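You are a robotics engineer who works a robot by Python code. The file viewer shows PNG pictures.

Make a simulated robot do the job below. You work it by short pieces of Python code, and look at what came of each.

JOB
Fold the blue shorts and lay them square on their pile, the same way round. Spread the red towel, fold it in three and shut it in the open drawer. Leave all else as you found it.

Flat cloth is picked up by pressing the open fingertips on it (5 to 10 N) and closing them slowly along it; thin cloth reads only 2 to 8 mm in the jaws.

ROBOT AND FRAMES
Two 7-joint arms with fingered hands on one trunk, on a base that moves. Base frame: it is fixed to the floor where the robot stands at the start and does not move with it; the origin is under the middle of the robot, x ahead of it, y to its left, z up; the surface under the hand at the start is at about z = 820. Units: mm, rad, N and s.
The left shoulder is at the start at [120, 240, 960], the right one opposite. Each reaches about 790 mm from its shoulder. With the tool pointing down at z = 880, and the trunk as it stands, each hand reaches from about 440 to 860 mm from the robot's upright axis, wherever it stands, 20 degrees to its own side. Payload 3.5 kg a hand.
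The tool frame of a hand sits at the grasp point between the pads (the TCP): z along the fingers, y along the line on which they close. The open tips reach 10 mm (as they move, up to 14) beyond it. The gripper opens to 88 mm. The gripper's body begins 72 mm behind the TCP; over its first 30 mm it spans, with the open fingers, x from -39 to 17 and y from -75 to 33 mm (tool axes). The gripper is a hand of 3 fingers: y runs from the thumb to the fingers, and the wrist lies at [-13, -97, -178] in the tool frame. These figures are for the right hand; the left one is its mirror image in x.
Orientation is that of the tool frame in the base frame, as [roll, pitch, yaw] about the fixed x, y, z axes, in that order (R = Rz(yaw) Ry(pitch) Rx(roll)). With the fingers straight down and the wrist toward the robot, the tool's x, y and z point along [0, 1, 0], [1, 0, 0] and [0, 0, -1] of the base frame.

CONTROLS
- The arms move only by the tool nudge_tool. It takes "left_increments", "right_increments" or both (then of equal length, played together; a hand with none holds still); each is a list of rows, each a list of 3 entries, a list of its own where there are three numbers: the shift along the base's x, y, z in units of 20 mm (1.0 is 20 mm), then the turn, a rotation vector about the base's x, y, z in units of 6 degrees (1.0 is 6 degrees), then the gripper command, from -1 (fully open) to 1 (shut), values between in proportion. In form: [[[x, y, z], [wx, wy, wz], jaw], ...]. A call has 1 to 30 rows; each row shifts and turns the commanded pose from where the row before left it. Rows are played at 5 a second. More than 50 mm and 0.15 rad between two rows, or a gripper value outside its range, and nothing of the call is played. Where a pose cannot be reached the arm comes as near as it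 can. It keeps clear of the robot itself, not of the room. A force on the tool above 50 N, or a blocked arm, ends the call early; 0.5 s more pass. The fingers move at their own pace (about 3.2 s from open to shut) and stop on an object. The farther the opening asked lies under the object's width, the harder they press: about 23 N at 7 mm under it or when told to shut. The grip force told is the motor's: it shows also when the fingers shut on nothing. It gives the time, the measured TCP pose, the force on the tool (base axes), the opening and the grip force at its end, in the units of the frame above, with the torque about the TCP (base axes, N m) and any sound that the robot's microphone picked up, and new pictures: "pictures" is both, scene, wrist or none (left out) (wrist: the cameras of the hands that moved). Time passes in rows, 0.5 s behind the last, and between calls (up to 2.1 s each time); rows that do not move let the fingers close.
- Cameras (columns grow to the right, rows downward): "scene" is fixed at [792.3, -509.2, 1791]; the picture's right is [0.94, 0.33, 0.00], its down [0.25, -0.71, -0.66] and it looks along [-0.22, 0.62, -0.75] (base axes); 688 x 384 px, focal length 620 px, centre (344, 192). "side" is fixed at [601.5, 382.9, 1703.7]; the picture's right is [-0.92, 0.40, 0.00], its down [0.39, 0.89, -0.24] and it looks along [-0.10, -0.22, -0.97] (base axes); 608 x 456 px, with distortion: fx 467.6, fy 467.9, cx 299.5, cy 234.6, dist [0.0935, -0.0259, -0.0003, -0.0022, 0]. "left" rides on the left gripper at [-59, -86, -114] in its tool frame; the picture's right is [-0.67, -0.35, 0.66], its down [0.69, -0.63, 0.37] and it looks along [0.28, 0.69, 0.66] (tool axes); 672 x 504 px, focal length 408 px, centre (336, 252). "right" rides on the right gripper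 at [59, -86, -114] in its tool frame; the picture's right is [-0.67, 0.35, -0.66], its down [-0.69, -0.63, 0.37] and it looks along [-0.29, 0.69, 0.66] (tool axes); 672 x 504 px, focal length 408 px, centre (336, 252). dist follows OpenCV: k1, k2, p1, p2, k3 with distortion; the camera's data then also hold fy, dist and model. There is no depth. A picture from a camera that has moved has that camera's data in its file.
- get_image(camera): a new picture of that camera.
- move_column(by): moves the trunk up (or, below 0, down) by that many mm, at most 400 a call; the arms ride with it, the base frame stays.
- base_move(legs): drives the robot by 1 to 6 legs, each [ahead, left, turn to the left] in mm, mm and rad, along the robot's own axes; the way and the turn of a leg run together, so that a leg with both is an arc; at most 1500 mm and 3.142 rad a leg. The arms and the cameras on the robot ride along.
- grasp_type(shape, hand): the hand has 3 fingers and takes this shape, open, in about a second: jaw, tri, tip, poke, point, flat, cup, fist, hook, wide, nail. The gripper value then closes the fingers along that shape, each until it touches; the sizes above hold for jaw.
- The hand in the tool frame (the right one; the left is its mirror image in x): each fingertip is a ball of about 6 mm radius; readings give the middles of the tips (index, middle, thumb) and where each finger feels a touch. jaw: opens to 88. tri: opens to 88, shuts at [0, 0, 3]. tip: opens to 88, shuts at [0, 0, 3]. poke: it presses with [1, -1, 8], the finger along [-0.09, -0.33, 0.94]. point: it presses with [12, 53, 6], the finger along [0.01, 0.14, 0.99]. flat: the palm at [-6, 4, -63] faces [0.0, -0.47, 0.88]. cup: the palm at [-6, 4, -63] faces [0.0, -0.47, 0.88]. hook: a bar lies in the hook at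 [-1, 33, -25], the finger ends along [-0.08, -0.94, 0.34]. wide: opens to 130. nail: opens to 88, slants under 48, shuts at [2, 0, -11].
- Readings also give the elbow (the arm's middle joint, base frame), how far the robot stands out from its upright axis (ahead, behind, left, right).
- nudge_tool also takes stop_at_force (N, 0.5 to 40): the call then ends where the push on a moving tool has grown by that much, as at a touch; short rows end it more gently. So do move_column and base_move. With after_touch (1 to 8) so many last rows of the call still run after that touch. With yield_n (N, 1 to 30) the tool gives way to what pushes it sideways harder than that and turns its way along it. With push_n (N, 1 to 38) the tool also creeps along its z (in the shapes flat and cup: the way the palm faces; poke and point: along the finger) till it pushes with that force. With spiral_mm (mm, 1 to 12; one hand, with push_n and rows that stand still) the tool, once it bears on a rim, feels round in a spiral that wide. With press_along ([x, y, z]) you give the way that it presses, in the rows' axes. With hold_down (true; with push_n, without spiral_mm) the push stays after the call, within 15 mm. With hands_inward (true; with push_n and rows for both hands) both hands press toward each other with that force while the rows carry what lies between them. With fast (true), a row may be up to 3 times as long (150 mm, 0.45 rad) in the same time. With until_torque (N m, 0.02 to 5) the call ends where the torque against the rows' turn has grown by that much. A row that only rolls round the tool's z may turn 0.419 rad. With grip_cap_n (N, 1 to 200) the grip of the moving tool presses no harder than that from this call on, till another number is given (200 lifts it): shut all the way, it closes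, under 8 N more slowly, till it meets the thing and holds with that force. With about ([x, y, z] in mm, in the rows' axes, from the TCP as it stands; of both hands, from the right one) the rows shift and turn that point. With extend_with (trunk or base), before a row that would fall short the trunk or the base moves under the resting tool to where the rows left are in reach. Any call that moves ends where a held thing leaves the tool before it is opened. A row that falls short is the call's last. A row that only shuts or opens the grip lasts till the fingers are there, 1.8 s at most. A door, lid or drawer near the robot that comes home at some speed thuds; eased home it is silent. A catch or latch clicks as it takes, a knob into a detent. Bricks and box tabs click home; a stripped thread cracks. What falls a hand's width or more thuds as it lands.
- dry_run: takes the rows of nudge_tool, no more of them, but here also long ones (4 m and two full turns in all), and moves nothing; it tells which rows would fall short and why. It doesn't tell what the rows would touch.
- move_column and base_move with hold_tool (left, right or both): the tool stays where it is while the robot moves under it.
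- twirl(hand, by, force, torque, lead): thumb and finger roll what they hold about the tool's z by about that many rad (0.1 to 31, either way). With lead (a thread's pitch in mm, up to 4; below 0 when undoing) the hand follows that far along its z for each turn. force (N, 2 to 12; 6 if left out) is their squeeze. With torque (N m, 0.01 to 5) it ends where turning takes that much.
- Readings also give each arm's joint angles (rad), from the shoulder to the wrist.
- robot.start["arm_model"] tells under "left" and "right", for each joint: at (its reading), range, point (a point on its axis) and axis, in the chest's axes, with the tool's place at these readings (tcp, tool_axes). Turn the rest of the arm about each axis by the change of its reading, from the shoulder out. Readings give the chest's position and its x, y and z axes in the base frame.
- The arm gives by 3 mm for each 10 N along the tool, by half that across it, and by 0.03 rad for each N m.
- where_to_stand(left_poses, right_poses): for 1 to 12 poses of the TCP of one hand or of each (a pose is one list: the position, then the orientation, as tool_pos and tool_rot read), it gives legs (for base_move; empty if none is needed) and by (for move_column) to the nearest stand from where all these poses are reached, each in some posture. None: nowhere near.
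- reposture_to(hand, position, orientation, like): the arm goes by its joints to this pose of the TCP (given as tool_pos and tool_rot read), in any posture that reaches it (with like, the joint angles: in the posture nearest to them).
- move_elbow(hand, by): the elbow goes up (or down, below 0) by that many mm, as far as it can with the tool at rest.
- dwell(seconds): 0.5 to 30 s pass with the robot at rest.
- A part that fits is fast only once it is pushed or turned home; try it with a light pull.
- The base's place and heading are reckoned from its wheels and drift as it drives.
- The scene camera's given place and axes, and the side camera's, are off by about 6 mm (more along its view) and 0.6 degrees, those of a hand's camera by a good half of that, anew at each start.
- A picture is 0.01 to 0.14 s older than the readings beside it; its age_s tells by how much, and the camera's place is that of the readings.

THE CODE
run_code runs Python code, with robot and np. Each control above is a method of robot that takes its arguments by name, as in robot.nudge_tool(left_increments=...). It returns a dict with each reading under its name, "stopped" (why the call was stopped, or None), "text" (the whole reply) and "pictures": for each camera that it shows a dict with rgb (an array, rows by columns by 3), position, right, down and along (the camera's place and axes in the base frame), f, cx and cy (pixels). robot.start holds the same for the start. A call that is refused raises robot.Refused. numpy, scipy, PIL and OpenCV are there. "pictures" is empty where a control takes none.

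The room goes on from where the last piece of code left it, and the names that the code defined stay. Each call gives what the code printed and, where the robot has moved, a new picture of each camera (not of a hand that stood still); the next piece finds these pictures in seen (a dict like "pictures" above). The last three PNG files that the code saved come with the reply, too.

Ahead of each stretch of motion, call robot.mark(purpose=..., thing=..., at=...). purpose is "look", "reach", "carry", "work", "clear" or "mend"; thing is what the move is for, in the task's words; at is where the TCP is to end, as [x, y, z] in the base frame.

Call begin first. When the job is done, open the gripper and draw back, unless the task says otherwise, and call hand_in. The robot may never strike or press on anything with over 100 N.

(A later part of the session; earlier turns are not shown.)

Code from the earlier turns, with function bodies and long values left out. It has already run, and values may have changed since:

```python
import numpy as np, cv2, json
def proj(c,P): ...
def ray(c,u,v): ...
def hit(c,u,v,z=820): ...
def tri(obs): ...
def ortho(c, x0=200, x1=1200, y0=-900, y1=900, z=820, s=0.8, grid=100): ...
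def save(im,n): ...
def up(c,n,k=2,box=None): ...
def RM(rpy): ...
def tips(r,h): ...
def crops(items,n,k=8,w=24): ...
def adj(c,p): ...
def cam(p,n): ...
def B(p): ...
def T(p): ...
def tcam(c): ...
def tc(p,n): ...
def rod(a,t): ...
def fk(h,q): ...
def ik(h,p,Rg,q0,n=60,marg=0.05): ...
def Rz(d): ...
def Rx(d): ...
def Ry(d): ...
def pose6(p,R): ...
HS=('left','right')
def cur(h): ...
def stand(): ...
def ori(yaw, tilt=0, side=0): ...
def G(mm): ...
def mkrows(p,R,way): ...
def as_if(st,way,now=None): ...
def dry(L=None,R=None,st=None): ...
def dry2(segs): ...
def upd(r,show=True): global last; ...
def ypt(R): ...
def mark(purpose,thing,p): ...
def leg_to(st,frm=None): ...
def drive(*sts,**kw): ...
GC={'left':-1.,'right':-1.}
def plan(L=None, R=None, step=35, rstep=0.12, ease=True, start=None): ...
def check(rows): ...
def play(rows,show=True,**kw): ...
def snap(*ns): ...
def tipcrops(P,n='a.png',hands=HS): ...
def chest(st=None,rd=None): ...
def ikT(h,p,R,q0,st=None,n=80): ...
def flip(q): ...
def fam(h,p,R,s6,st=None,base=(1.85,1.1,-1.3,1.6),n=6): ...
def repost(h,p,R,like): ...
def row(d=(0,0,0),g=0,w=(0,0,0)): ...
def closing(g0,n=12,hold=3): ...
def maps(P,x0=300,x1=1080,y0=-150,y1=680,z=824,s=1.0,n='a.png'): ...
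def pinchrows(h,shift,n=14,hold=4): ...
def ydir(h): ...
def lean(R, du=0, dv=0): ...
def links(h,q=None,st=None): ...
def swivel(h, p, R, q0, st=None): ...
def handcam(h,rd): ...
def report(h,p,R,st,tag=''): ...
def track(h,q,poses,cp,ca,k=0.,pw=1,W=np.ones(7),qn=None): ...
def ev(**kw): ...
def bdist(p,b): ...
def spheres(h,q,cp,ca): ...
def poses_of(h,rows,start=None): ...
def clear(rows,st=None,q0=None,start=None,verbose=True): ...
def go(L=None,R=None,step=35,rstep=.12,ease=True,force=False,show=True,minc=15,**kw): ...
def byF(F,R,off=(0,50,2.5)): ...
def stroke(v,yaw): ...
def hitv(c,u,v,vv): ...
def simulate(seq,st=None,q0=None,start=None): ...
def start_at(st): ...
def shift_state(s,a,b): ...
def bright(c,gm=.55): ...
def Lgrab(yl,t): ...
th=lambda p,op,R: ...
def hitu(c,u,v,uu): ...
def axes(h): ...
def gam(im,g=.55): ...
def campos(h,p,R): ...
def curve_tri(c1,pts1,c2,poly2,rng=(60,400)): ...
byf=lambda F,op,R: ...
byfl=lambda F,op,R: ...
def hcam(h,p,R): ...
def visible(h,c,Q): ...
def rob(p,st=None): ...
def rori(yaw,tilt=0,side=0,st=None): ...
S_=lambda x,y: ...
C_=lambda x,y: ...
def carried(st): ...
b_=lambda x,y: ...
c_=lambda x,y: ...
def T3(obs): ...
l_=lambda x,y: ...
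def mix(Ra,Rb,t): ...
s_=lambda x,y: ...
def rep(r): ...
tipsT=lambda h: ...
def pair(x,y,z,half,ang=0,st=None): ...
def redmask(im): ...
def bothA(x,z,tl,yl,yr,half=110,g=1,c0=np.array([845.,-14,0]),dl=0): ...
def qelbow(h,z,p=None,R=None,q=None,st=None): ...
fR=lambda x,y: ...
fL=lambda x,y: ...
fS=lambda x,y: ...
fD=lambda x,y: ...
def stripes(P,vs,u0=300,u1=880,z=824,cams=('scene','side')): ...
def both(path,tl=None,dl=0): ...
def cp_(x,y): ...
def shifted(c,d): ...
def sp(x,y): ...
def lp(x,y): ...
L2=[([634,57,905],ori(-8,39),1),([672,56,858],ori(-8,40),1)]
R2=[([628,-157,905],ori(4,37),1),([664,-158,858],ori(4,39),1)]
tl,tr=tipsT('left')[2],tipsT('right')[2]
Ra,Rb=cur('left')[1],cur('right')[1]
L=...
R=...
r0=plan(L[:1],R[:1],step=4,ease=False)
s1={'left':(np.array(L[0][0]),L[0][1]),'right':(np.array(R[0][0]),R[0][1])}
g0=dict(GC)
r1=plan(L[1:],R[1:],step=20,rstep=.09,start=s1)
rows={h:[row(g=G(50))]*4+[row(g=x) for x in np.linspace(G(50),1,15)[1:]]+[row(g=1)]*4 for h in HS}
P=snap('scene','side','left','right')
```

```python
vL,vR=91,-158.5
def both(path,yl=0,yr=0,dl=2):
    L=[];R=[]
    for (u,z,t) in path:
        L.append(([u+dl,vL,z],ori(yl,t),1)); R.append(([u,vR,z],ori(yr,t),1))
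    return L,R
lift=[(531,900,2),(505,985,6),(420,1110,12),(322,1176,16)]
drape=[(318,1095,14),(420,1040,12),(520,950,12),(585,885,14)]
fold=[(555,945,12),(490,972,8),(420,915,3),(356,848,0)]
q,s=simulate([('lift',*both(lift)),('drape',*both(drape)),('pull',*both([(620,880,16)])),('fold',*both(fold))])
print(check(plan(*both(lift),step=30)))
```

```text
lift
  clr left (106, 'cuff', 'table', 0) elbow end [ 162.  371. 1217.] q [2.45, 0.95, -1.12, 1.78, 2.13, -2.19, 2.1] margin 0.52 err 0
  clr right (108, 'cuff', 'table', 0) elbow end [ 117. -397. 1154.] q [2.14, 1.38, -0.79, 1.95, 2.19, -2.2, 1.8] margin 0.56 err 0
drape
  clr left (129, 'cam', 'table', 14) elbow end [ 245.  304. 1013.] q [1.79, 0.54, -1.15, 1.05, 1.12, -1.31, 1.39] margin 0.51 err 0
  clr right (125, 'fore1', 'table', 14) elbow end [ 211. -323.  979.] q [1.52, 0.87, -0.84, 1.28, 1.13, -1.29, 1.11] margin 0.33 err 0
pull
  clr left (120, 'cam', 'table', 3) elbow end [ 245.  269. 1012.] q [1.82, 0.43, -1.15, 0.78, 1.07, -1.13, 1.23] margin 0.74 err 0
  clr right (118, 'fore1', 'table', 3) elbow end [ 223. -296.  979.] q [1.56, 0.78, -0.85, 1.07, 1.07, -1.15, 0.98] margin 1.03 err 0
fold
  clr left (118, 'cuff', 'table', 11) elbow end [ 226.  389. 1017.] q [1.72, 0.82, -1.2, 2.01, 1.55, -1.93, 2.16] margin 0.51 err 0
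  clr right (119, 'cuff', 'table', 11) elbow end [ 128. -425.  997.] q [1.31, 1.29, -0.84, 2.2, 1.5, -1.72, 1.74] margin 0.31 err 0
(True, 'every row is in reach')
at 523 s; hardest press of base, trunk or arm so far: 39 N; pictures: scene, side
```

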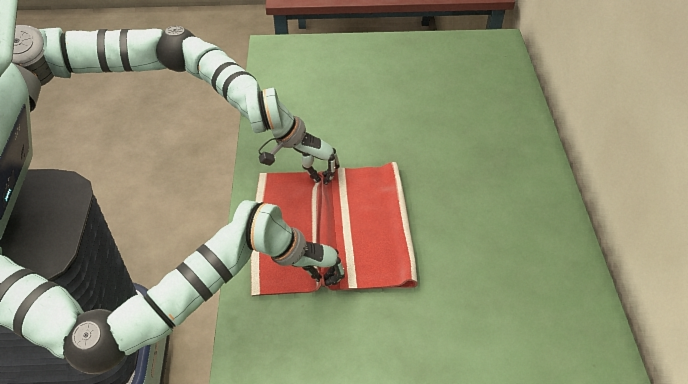

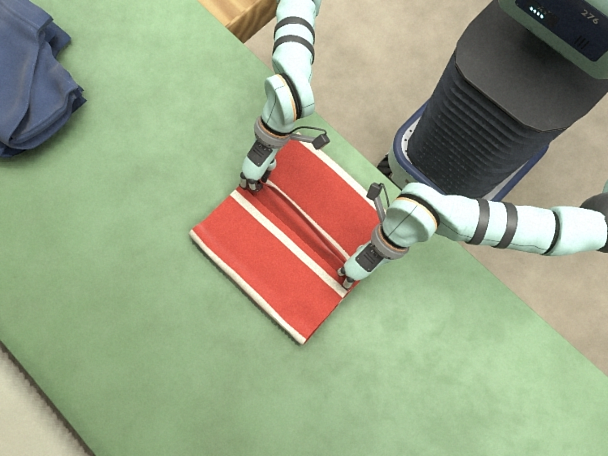

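```python
mark('work','red towel',[322,-34,1176])
r=go(*both([(532,865,1),(528,915,3)]),step=14)
P=snap('scene','left','right')
up(P['left'],'b.png',3,(230,200,560,504)); up(P['right'],'c.png',3,(110,200,440,504)); up(P['scene'],'a.png',5,(220,90,450,320))
```

```text
t 525.5 stopped: None stand [-185.    46.4    0.2] chest [-125.0, 2.9, 1017.4]
   left [530.5  90.6 909.6] z [ 0.05  0.   -1.  ] y [ 1.   -0.    0.05] F [-0.4 -1.6 -2.7] gap 3.4 grip 22.5 q [1.85, 0.63, -1.12, 1.23, 1.45, -1.61, 1.49]
   right [ 528.2 -158.7  909.6] z [ 0.04 -0.01 -1.  ] y [ 1.   -0.    0.04] F [ 1.5  0.3 -3.2] gap 6.0 grip 22.9 q [1.56, 0.96, -0.81, 1.43, 1.46, -1.65, 1.24]
at 526 s; hardest press of base, trunk or arm so far: 39 N; pictures: scene, right, left, side, b.png, c.png, a.png
```

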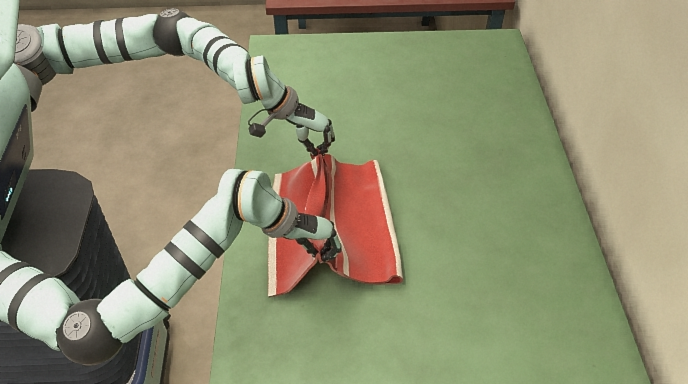

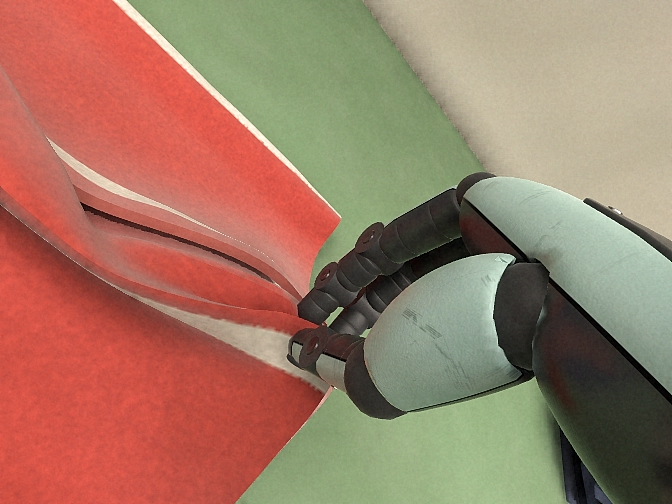

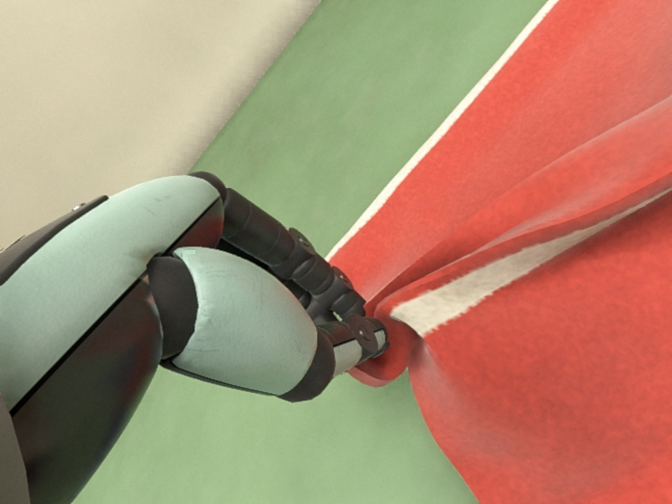

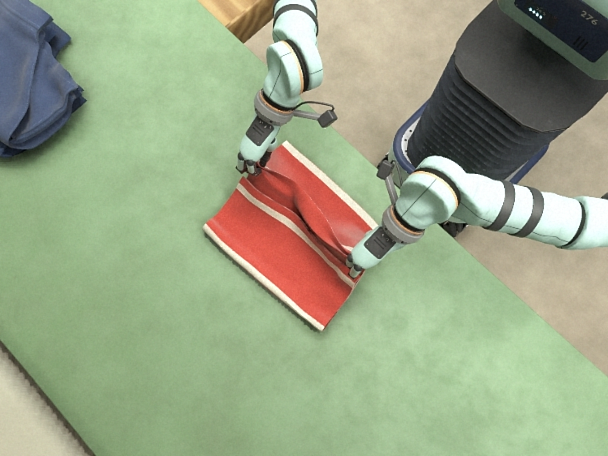

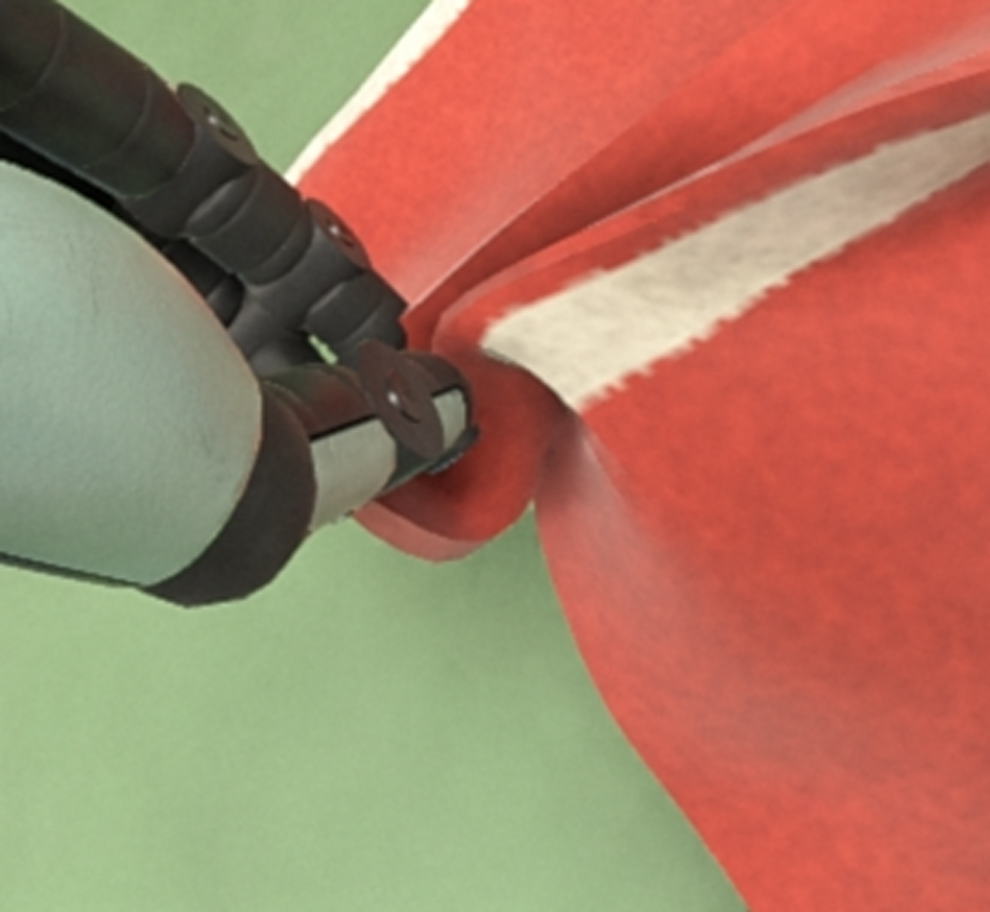

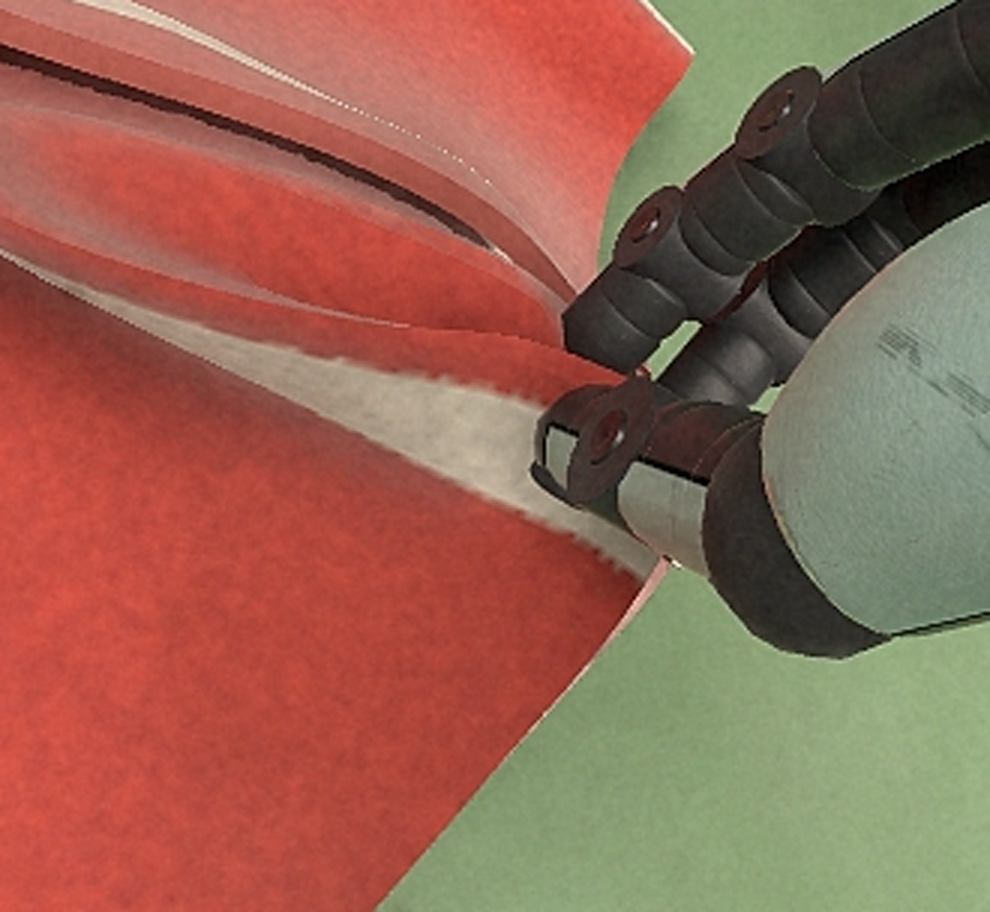

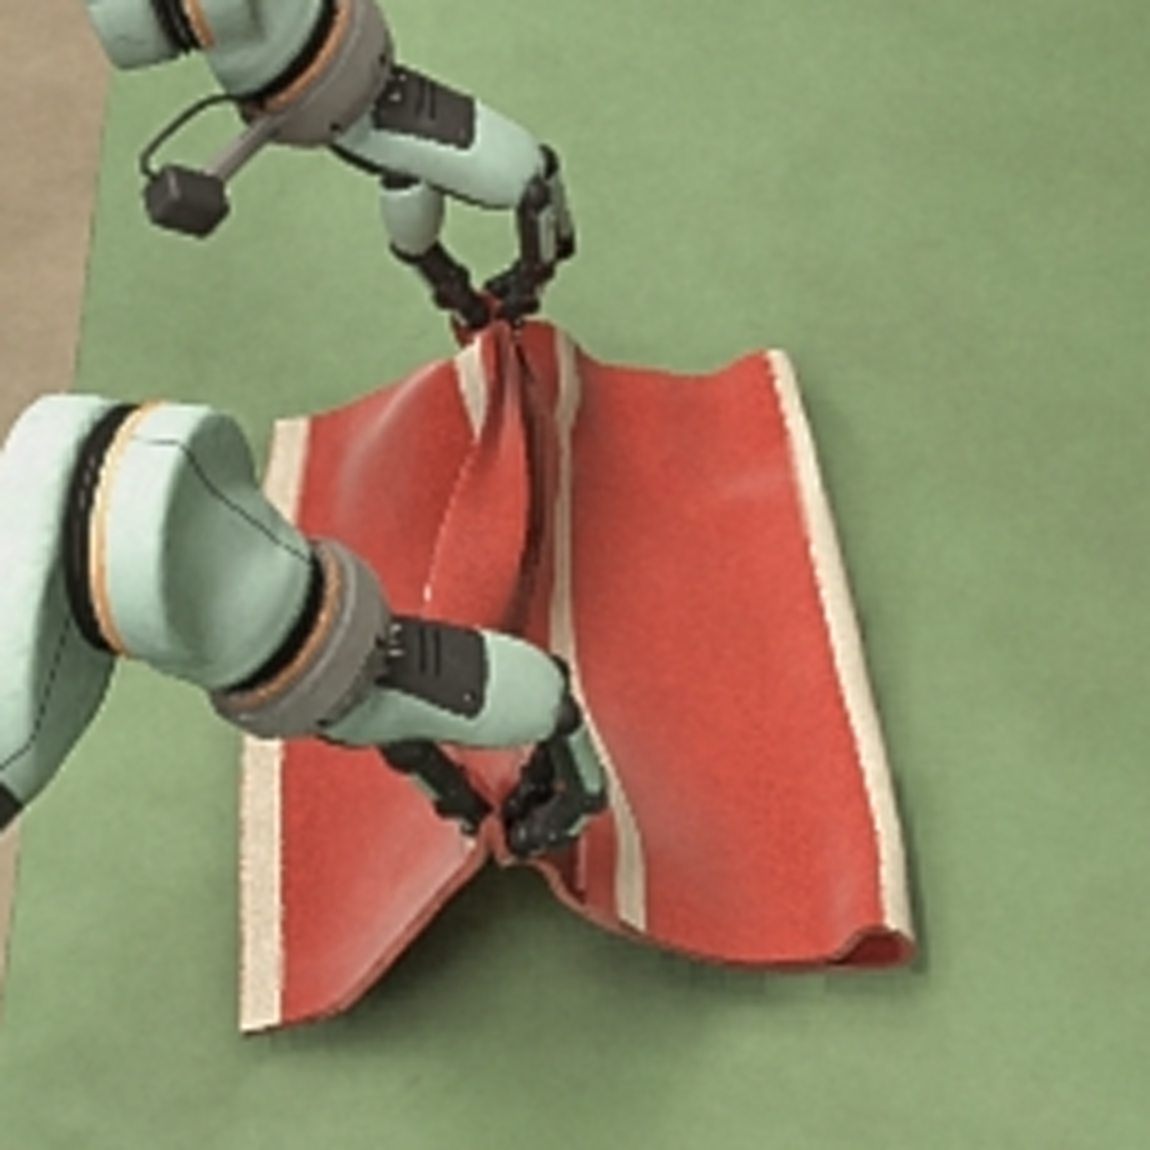

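```python
mark('mend','red towel',[524,-34,850])
L=[([528,91,880],ori(0,2),1),([526,91,852],ori(0,0),1)]
R=[([524,-158.5,880],ori(0,2),1),([520,-158.5,852],ori(0,0),1)]
r=go(L,R,step=10)
P=snap('scene','left','right')
up(P['scene'],'c.png',5,(220,110,450,320))
rows={h:[row((0,0,.6),g=x) for x in np.linspace(1,G(54),11)[1:]]+[row(g=G(54))] for h in HS}
r=play(rows)
P=snap('scene','side','left','right')
up(P['scene'],'a.png',5,(220,110,450,320))
maps(P,330,760,-230,230,824,1.6,'b.png')
print(tipsT('left'),tipsT('right'))
```

```text
t 527.6 stopped: None stand [-185.    46.4    0.2] chest [-125.1, 2.8, 1017.4]
   left [525.9  90.6 851.9] z [ 0.  0. -1.] y [1. 0. 0.] F [ 0.7 -0.4 -0.6] gap 3.1 grip 22.9 q [1.76, 0.6, -1.15, 1.23, 1.39, -1.55, 1.5]
   right [ 519.8 -158.4  851.6] z [ 0.01  0.   -1.  ] y [ 1.   -0.    0.01] F [0.5 0.2 1.2] gap 6.0 grip 23.4 q [1.46, 0.95, -0.83, 1.46, 1.39, -1.57, 1.25]
t 531.9 stopped: None stand [-185.    46.4    0.2] chest [-125.1, 2.9, 1017.4]
   left [525.6  90.9 857.1] z [ 0. -0. -1.] y [1.   0.01 0.  ] F [ 1.3  0.8 -3.3] gap 52.1 grip 0.1 q [1.77, 0.61, -1.14, 1.23, 1.4, -1.56, 1.5]
   right [ 519.9 -158.2  857.6] z [ 0.01  0.   -1.  ] y [ 1.   -0.    0.01] F [ 1.1  1.  -1.9] gap 52.7 grip 0.0 q [1.47, 0.95, -0.83, 1.46, 1.4, -1.58, 1.25]
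[[558.91680912  86.19632552 854.62945684]
 [557.92661832 100.68952046 854.19722687]
 [492.5848005   90.37922791 855.68205391]] [[ 553.15952654 -153.42933176  853.81028526]
 [ 552.58486487 -167.2356075   855.53843862]
 [ 486.82732756 -158.2261129   855.21394835]]
at 532 s; hardest press of base, trunk or arm so far: 39 N; pictures: scene, right, left, side, c.png, a.png, b.png
```

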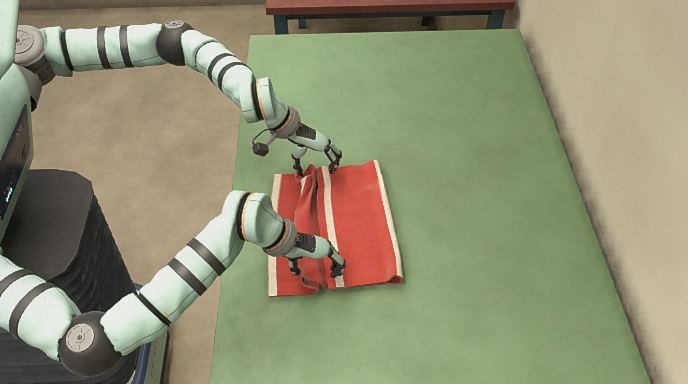

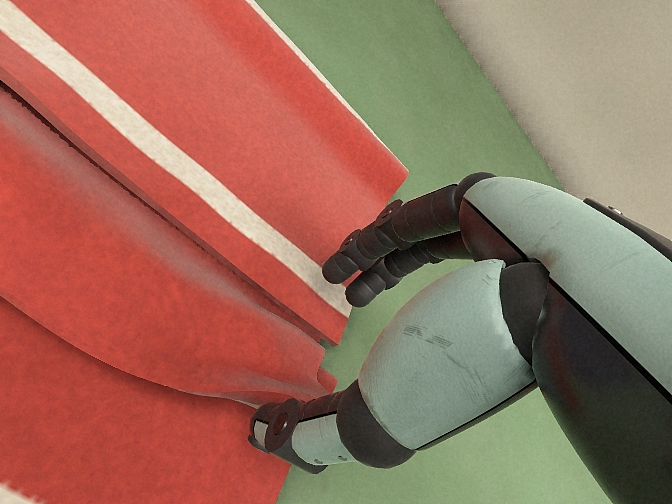

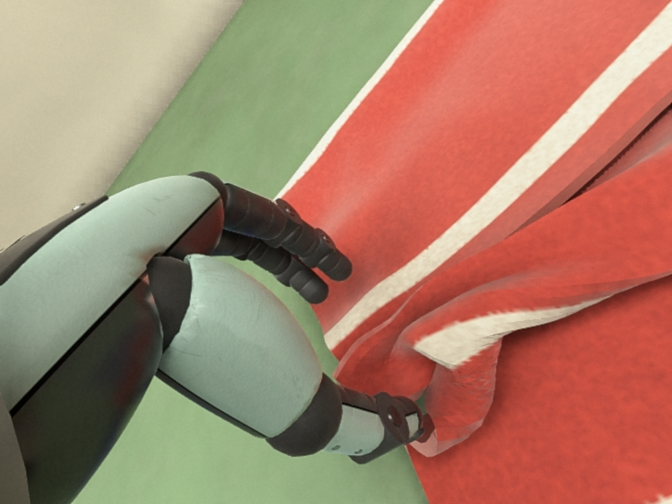

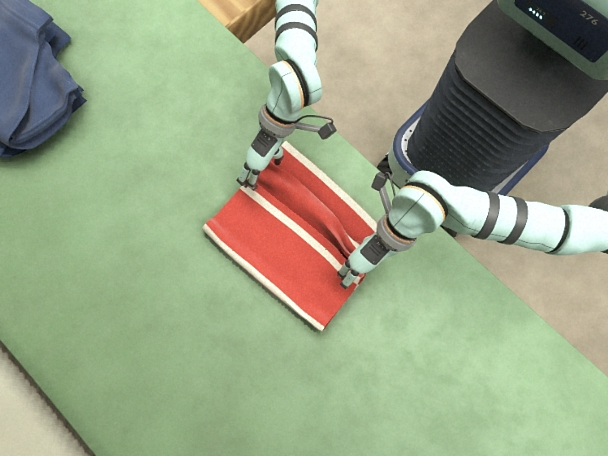

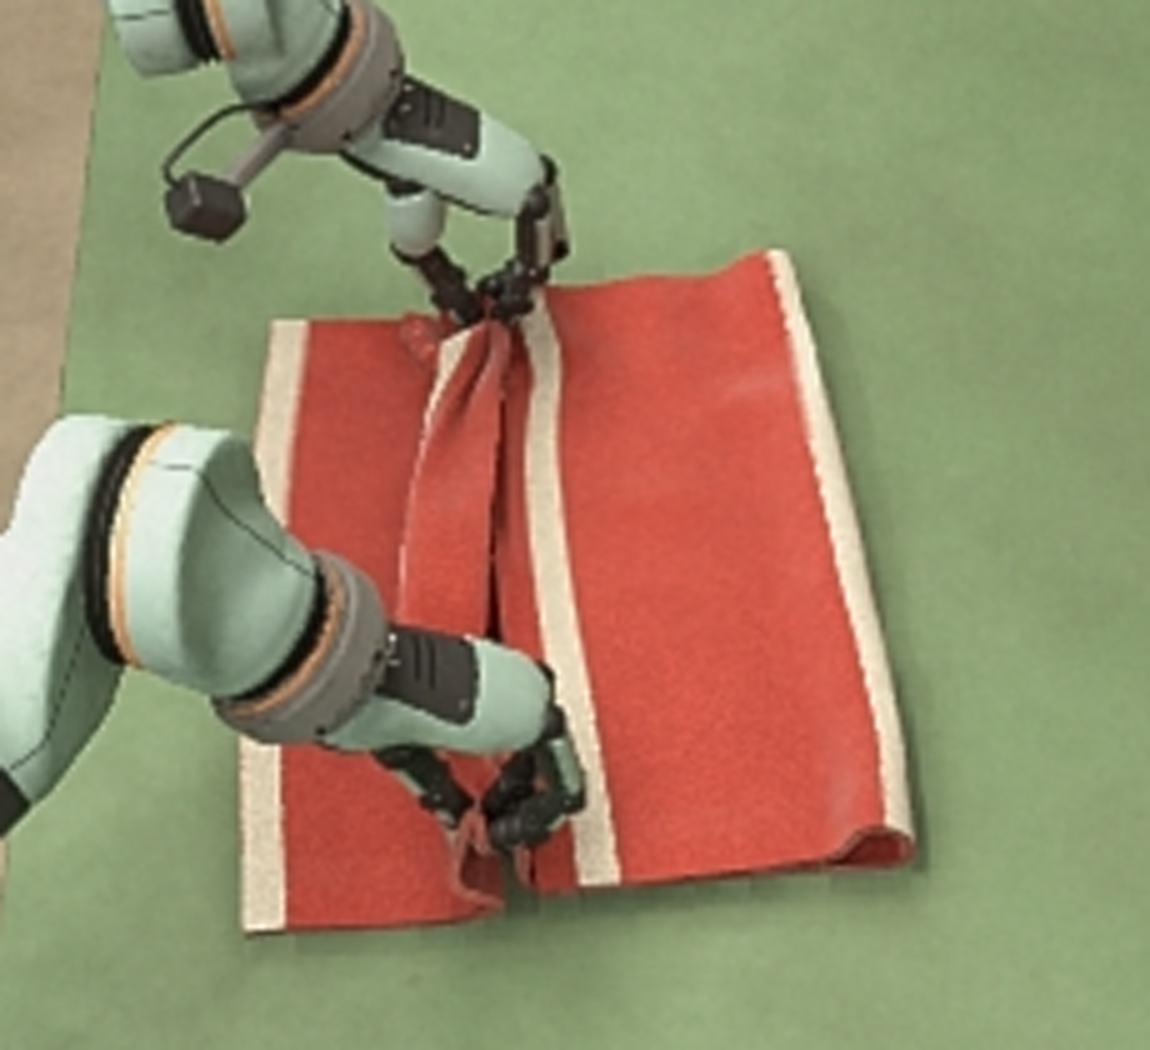

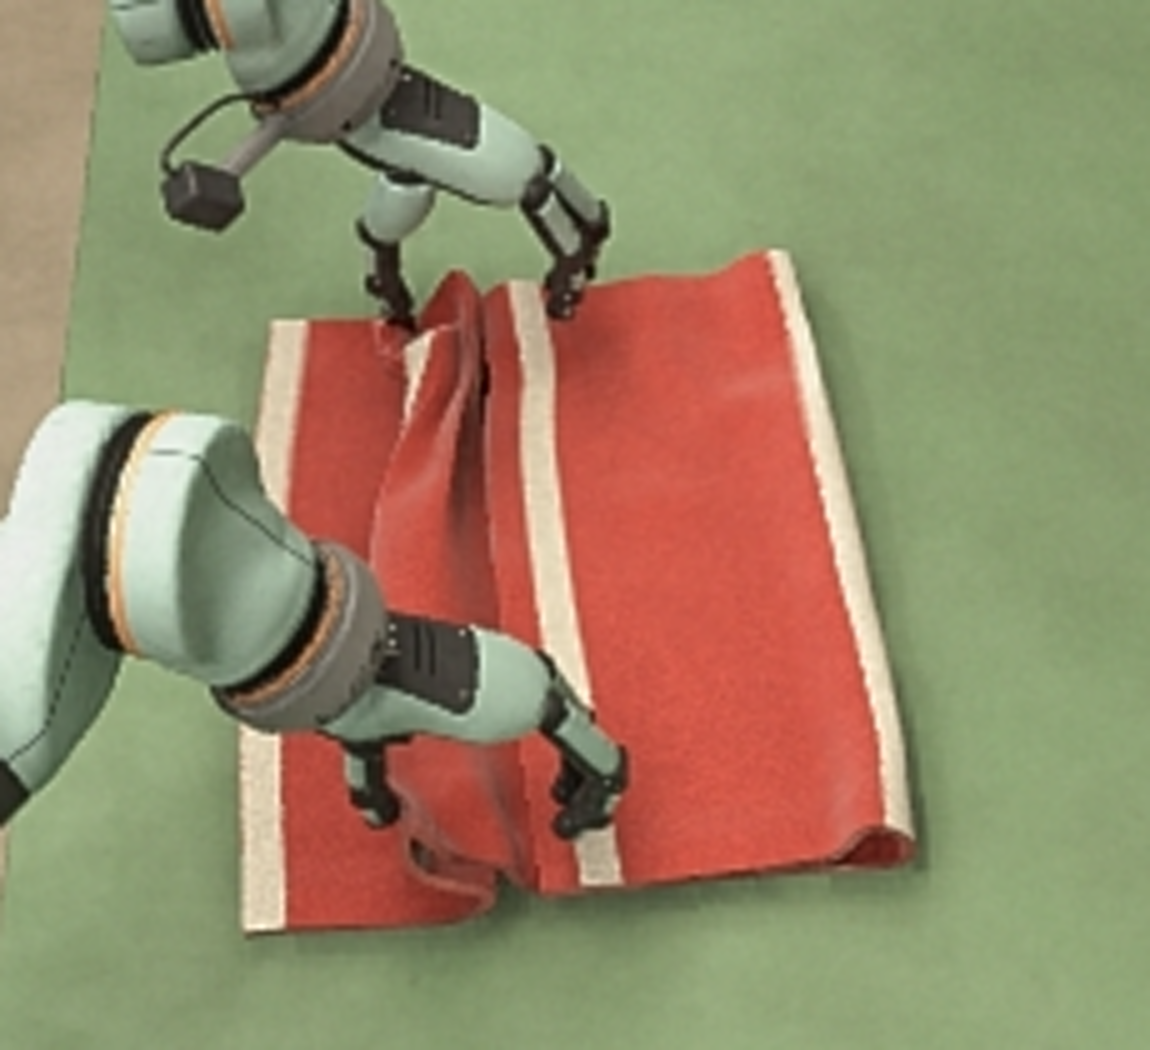

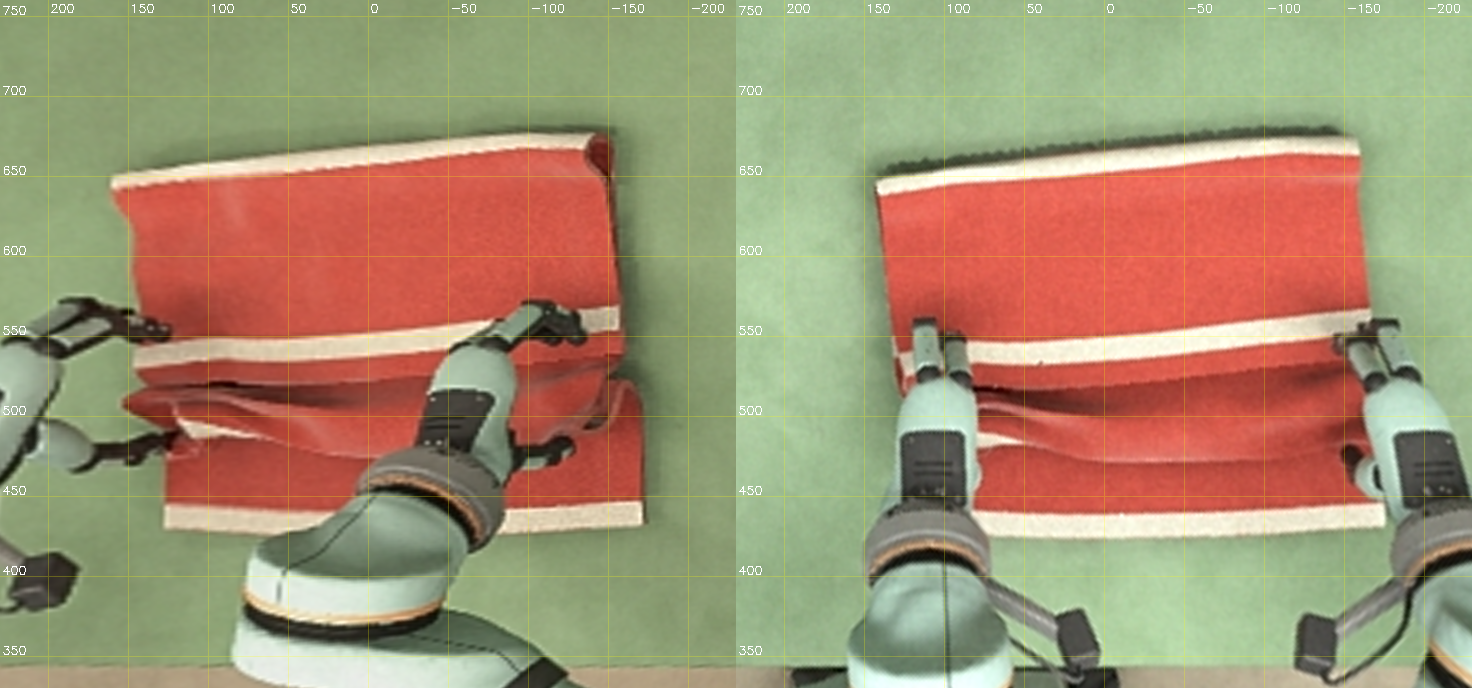

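```python
cl,cr=tc(P,'left'),tc(P,'right')
for nm,c,pts in (('L',cl,[(440,455),(480,425),(497,370),(600,298),(660,278)]),('R',cr,[(250,402),(180,392),(100,360),(10,300)])):
    for p in pts: print(nm,p,hit(c,*p,826).round(),hit(c,*p,840).round())
print('hemL',hit(cl,660,497,824).round(),'edgeL',hit(cl,425,495,824).round(),'hemR',hit(cr,15,490,824).round(),'edgeR',hit(cr,280,500,824).round())
up(P['left'],'a.png',3,(300,220,672,504)); up(P['right'],'b.png',3,(0,220,380,504))
```

```text
L (440, 455) [482.  97. 826.] [478.  91. 840.]
L (480, 425) [482.  79. 826.] [478.  74. 840.]
L (497, 370) [493.  63. 826.] [488.  60. 840.]
L (600, 298) [492.  23. 826.] [486.  24. 840.]
L (660, 278) [486.   8. 826.] [481.  10. 840.]
R (250, 402) [ 494. -160.  826.] [ 488. -155.  840.]
R (180, 392) [ 482. -136.  826.] [ 477. -132.  840.]
R (100, 360) [ 475. -109.  826.] [ 471. -108.  840.]
R (10, 300) [474. -79. 826.] [470. -81. 840.]
hemL [444.  49. 824.] edgeL [475. 110. 824.] hemR [ 440. -116.  824.] edgeR [ 473. -191.  824.]
at 532 s; hardest press of base, trunk or arm so far: 39 N; pictures: a.png, b.png
```

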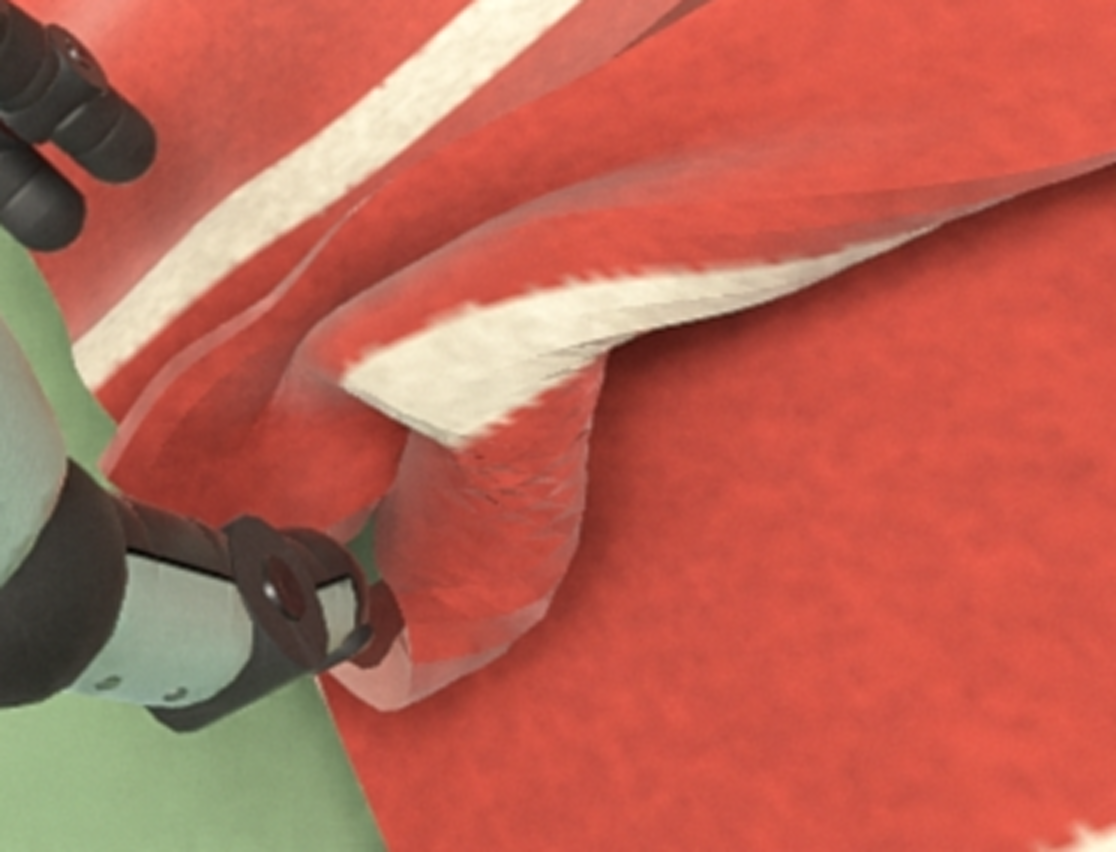

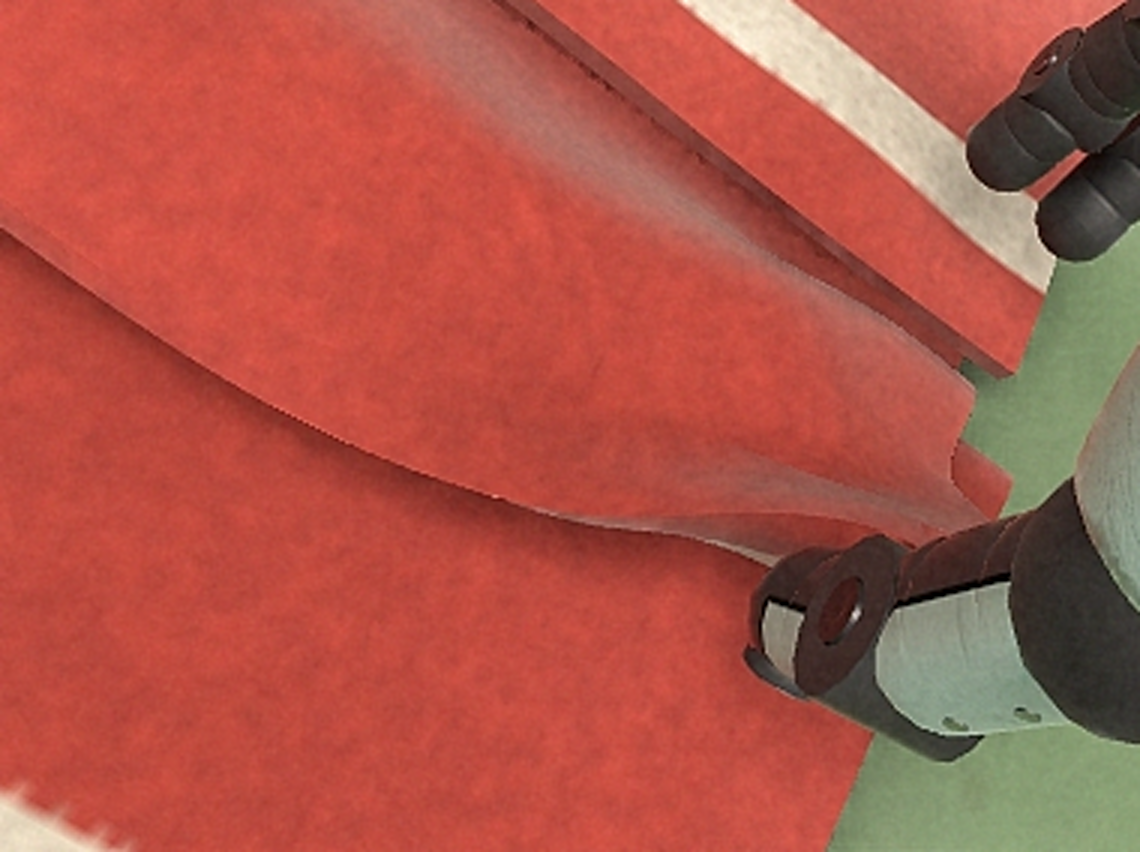

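```python
Ra,Rb=ori(-8,30),ori(8,30)
L=[([505,84,878],ori(-4,15),G(62)),(th([464,80,848],70,Ra),Ra,G(70)),(th([464,80,832],70,Ra),Ra,G(70))]
R=[([500,-158,878],ori(4,15),G(62)),(th([461,-160,848],70,Rb),Rb,G(70)),(th([461,-160,833],70,Rb),Rb,G(70))]
L2=[(L[-1][0]+[-111,-12,-3],Ra,G(70))]; R2=[(R[-1][0]+[-87,-12,-3],Rb,G(70))]
q,s=simulate([('set',L,R),('drag',L2,R2)])
mark('mend','red towel',(L2[0][0]+R2[0][0])/2)
r=go(L,R,step=15,rstep=.1)
print(tipsT('left'),tipsT('right'))
n=12; w=np.r_[.5,np.ones(n-2),.5]; w/=w.sum()
rows={'left':[row(g=G(70))]*4+[row(np.array([-111,-12,0])*k,G(70)) for k in w],'right':[row(g=G(70))]*4+[row(np.array([-87,-12,0])*k,G(70)) for k in w]}
r=play(rows,push_n=4,press_along=[0,0,-1])
print(tipsT('left'),tipsT('right'))
P=snap('scene','side','left','right')
up(P['scene'],'a.png',5,(190,110,450,330))
maps(P,280,760,-230,230,824,1.6,'b.png')
```

```text
set
  clr left (65, 'cam', 'table', 6) elbow end [227. 381. 971.] q [1.59, 0.75, -1.22, 1.74, 0.68, -1.42, 1.83] margin 0.77 err 0
  clr right (66, 'cam', 'table', 6) elbow end [ 136. -406.  928.] q [1.11, 1.1, -0.72, 1.91, 0.68, -1.12, 1.37] margin 0.60 err 0
drag
  clr left (65, 'cam', 'table', 1) elbow end [218. 387. 940.] q [1.48, 0.74, -1.17, 2.14, 0.78, -1.91, 2.09] margin 0.38 err 0
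  clr right (65, 'cam', 'table', 1) elbow end [  85. -446.  937.] q [0.91, 1.27, -0.63, 2.26, 0.66, -1.25, 1.56] margin 0.26 err 0
t 534.3 stopped: None stand [-185.    46.4    0.2] chest [-125.4, 2.8, 1017.6]
   left [497.6  75.5 855.5] z [ 0.49 -0.07 -0.87] y [ 0.86 -0.12  0.5 ] F [ 0.3 -0.8 -1. ] gap 69.3 grip 0.1 q [1.6, 0.76, -1.24, 1.74, 0.68, -1.41, 1.84]
   right [ 494.4 -155.3  856.1] z [ 0.49  0.06 -0.87] y [0.86 0.12 0.5 ] F [ 1.2  0.7 -0.7] gap 69.8 grip 0.0 q [1.11, 1.1, -0.72, 1.92, 0.68, -1.13, 1.37]
[[533.36775792  64.54835386 872.63227017]
 [535.38949734  79.71555054 872.72562158]
 [463.10738762  80.56673084 833.25725315]] [[ 530.39030417 -144.99200463  871.92974202]
 [ 532.4111627  -159.53892548  874.64511028]
 [ 460.85616209 -160.78987233  834.23994949]]
t 538.0 stopped: None stand [-185.    46.4    0.2] chest [-126.3, 2.4, 1017.6]
   left [386.8  63.5 851.5] z [ 0.49 -0.07 -0.87] y [ 0.86 -0.12  0.5 ] F [3.2 0.9 5.1] gap 71.6 grip 0.0 q [1.46, 0.74, -1.16, 2.14, 0.78, -1.9, 2.07]
   right [ 406.7 -167.5  853.6] z [ 0.49  0.06 -0.87] y [0.86 0.12 0.5 ] F [3.4 0.6 3.4] gap 70.6 grip 0.0 q [0.9, 1.26, -0.62, 2.26, 0.67, -1.26, 1.55]
[[422.61355705  52.56201934 868.5896078 ]
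 [424.63540469  67.72909838 868.69844543]
 [351.21533603  68.27852866 827.08544693]] [[ 442.64258937 -157.1960083   869.31860353]
 [ 444.67129685 -171.74182826  872.03401651]
 [ 371.62202524 -172.49928028  830.87189577]]
at 538 s; hardest press of base, trunk or arm so far: 39 N; pictures: scene, right, left, side, a.png, b.png
```

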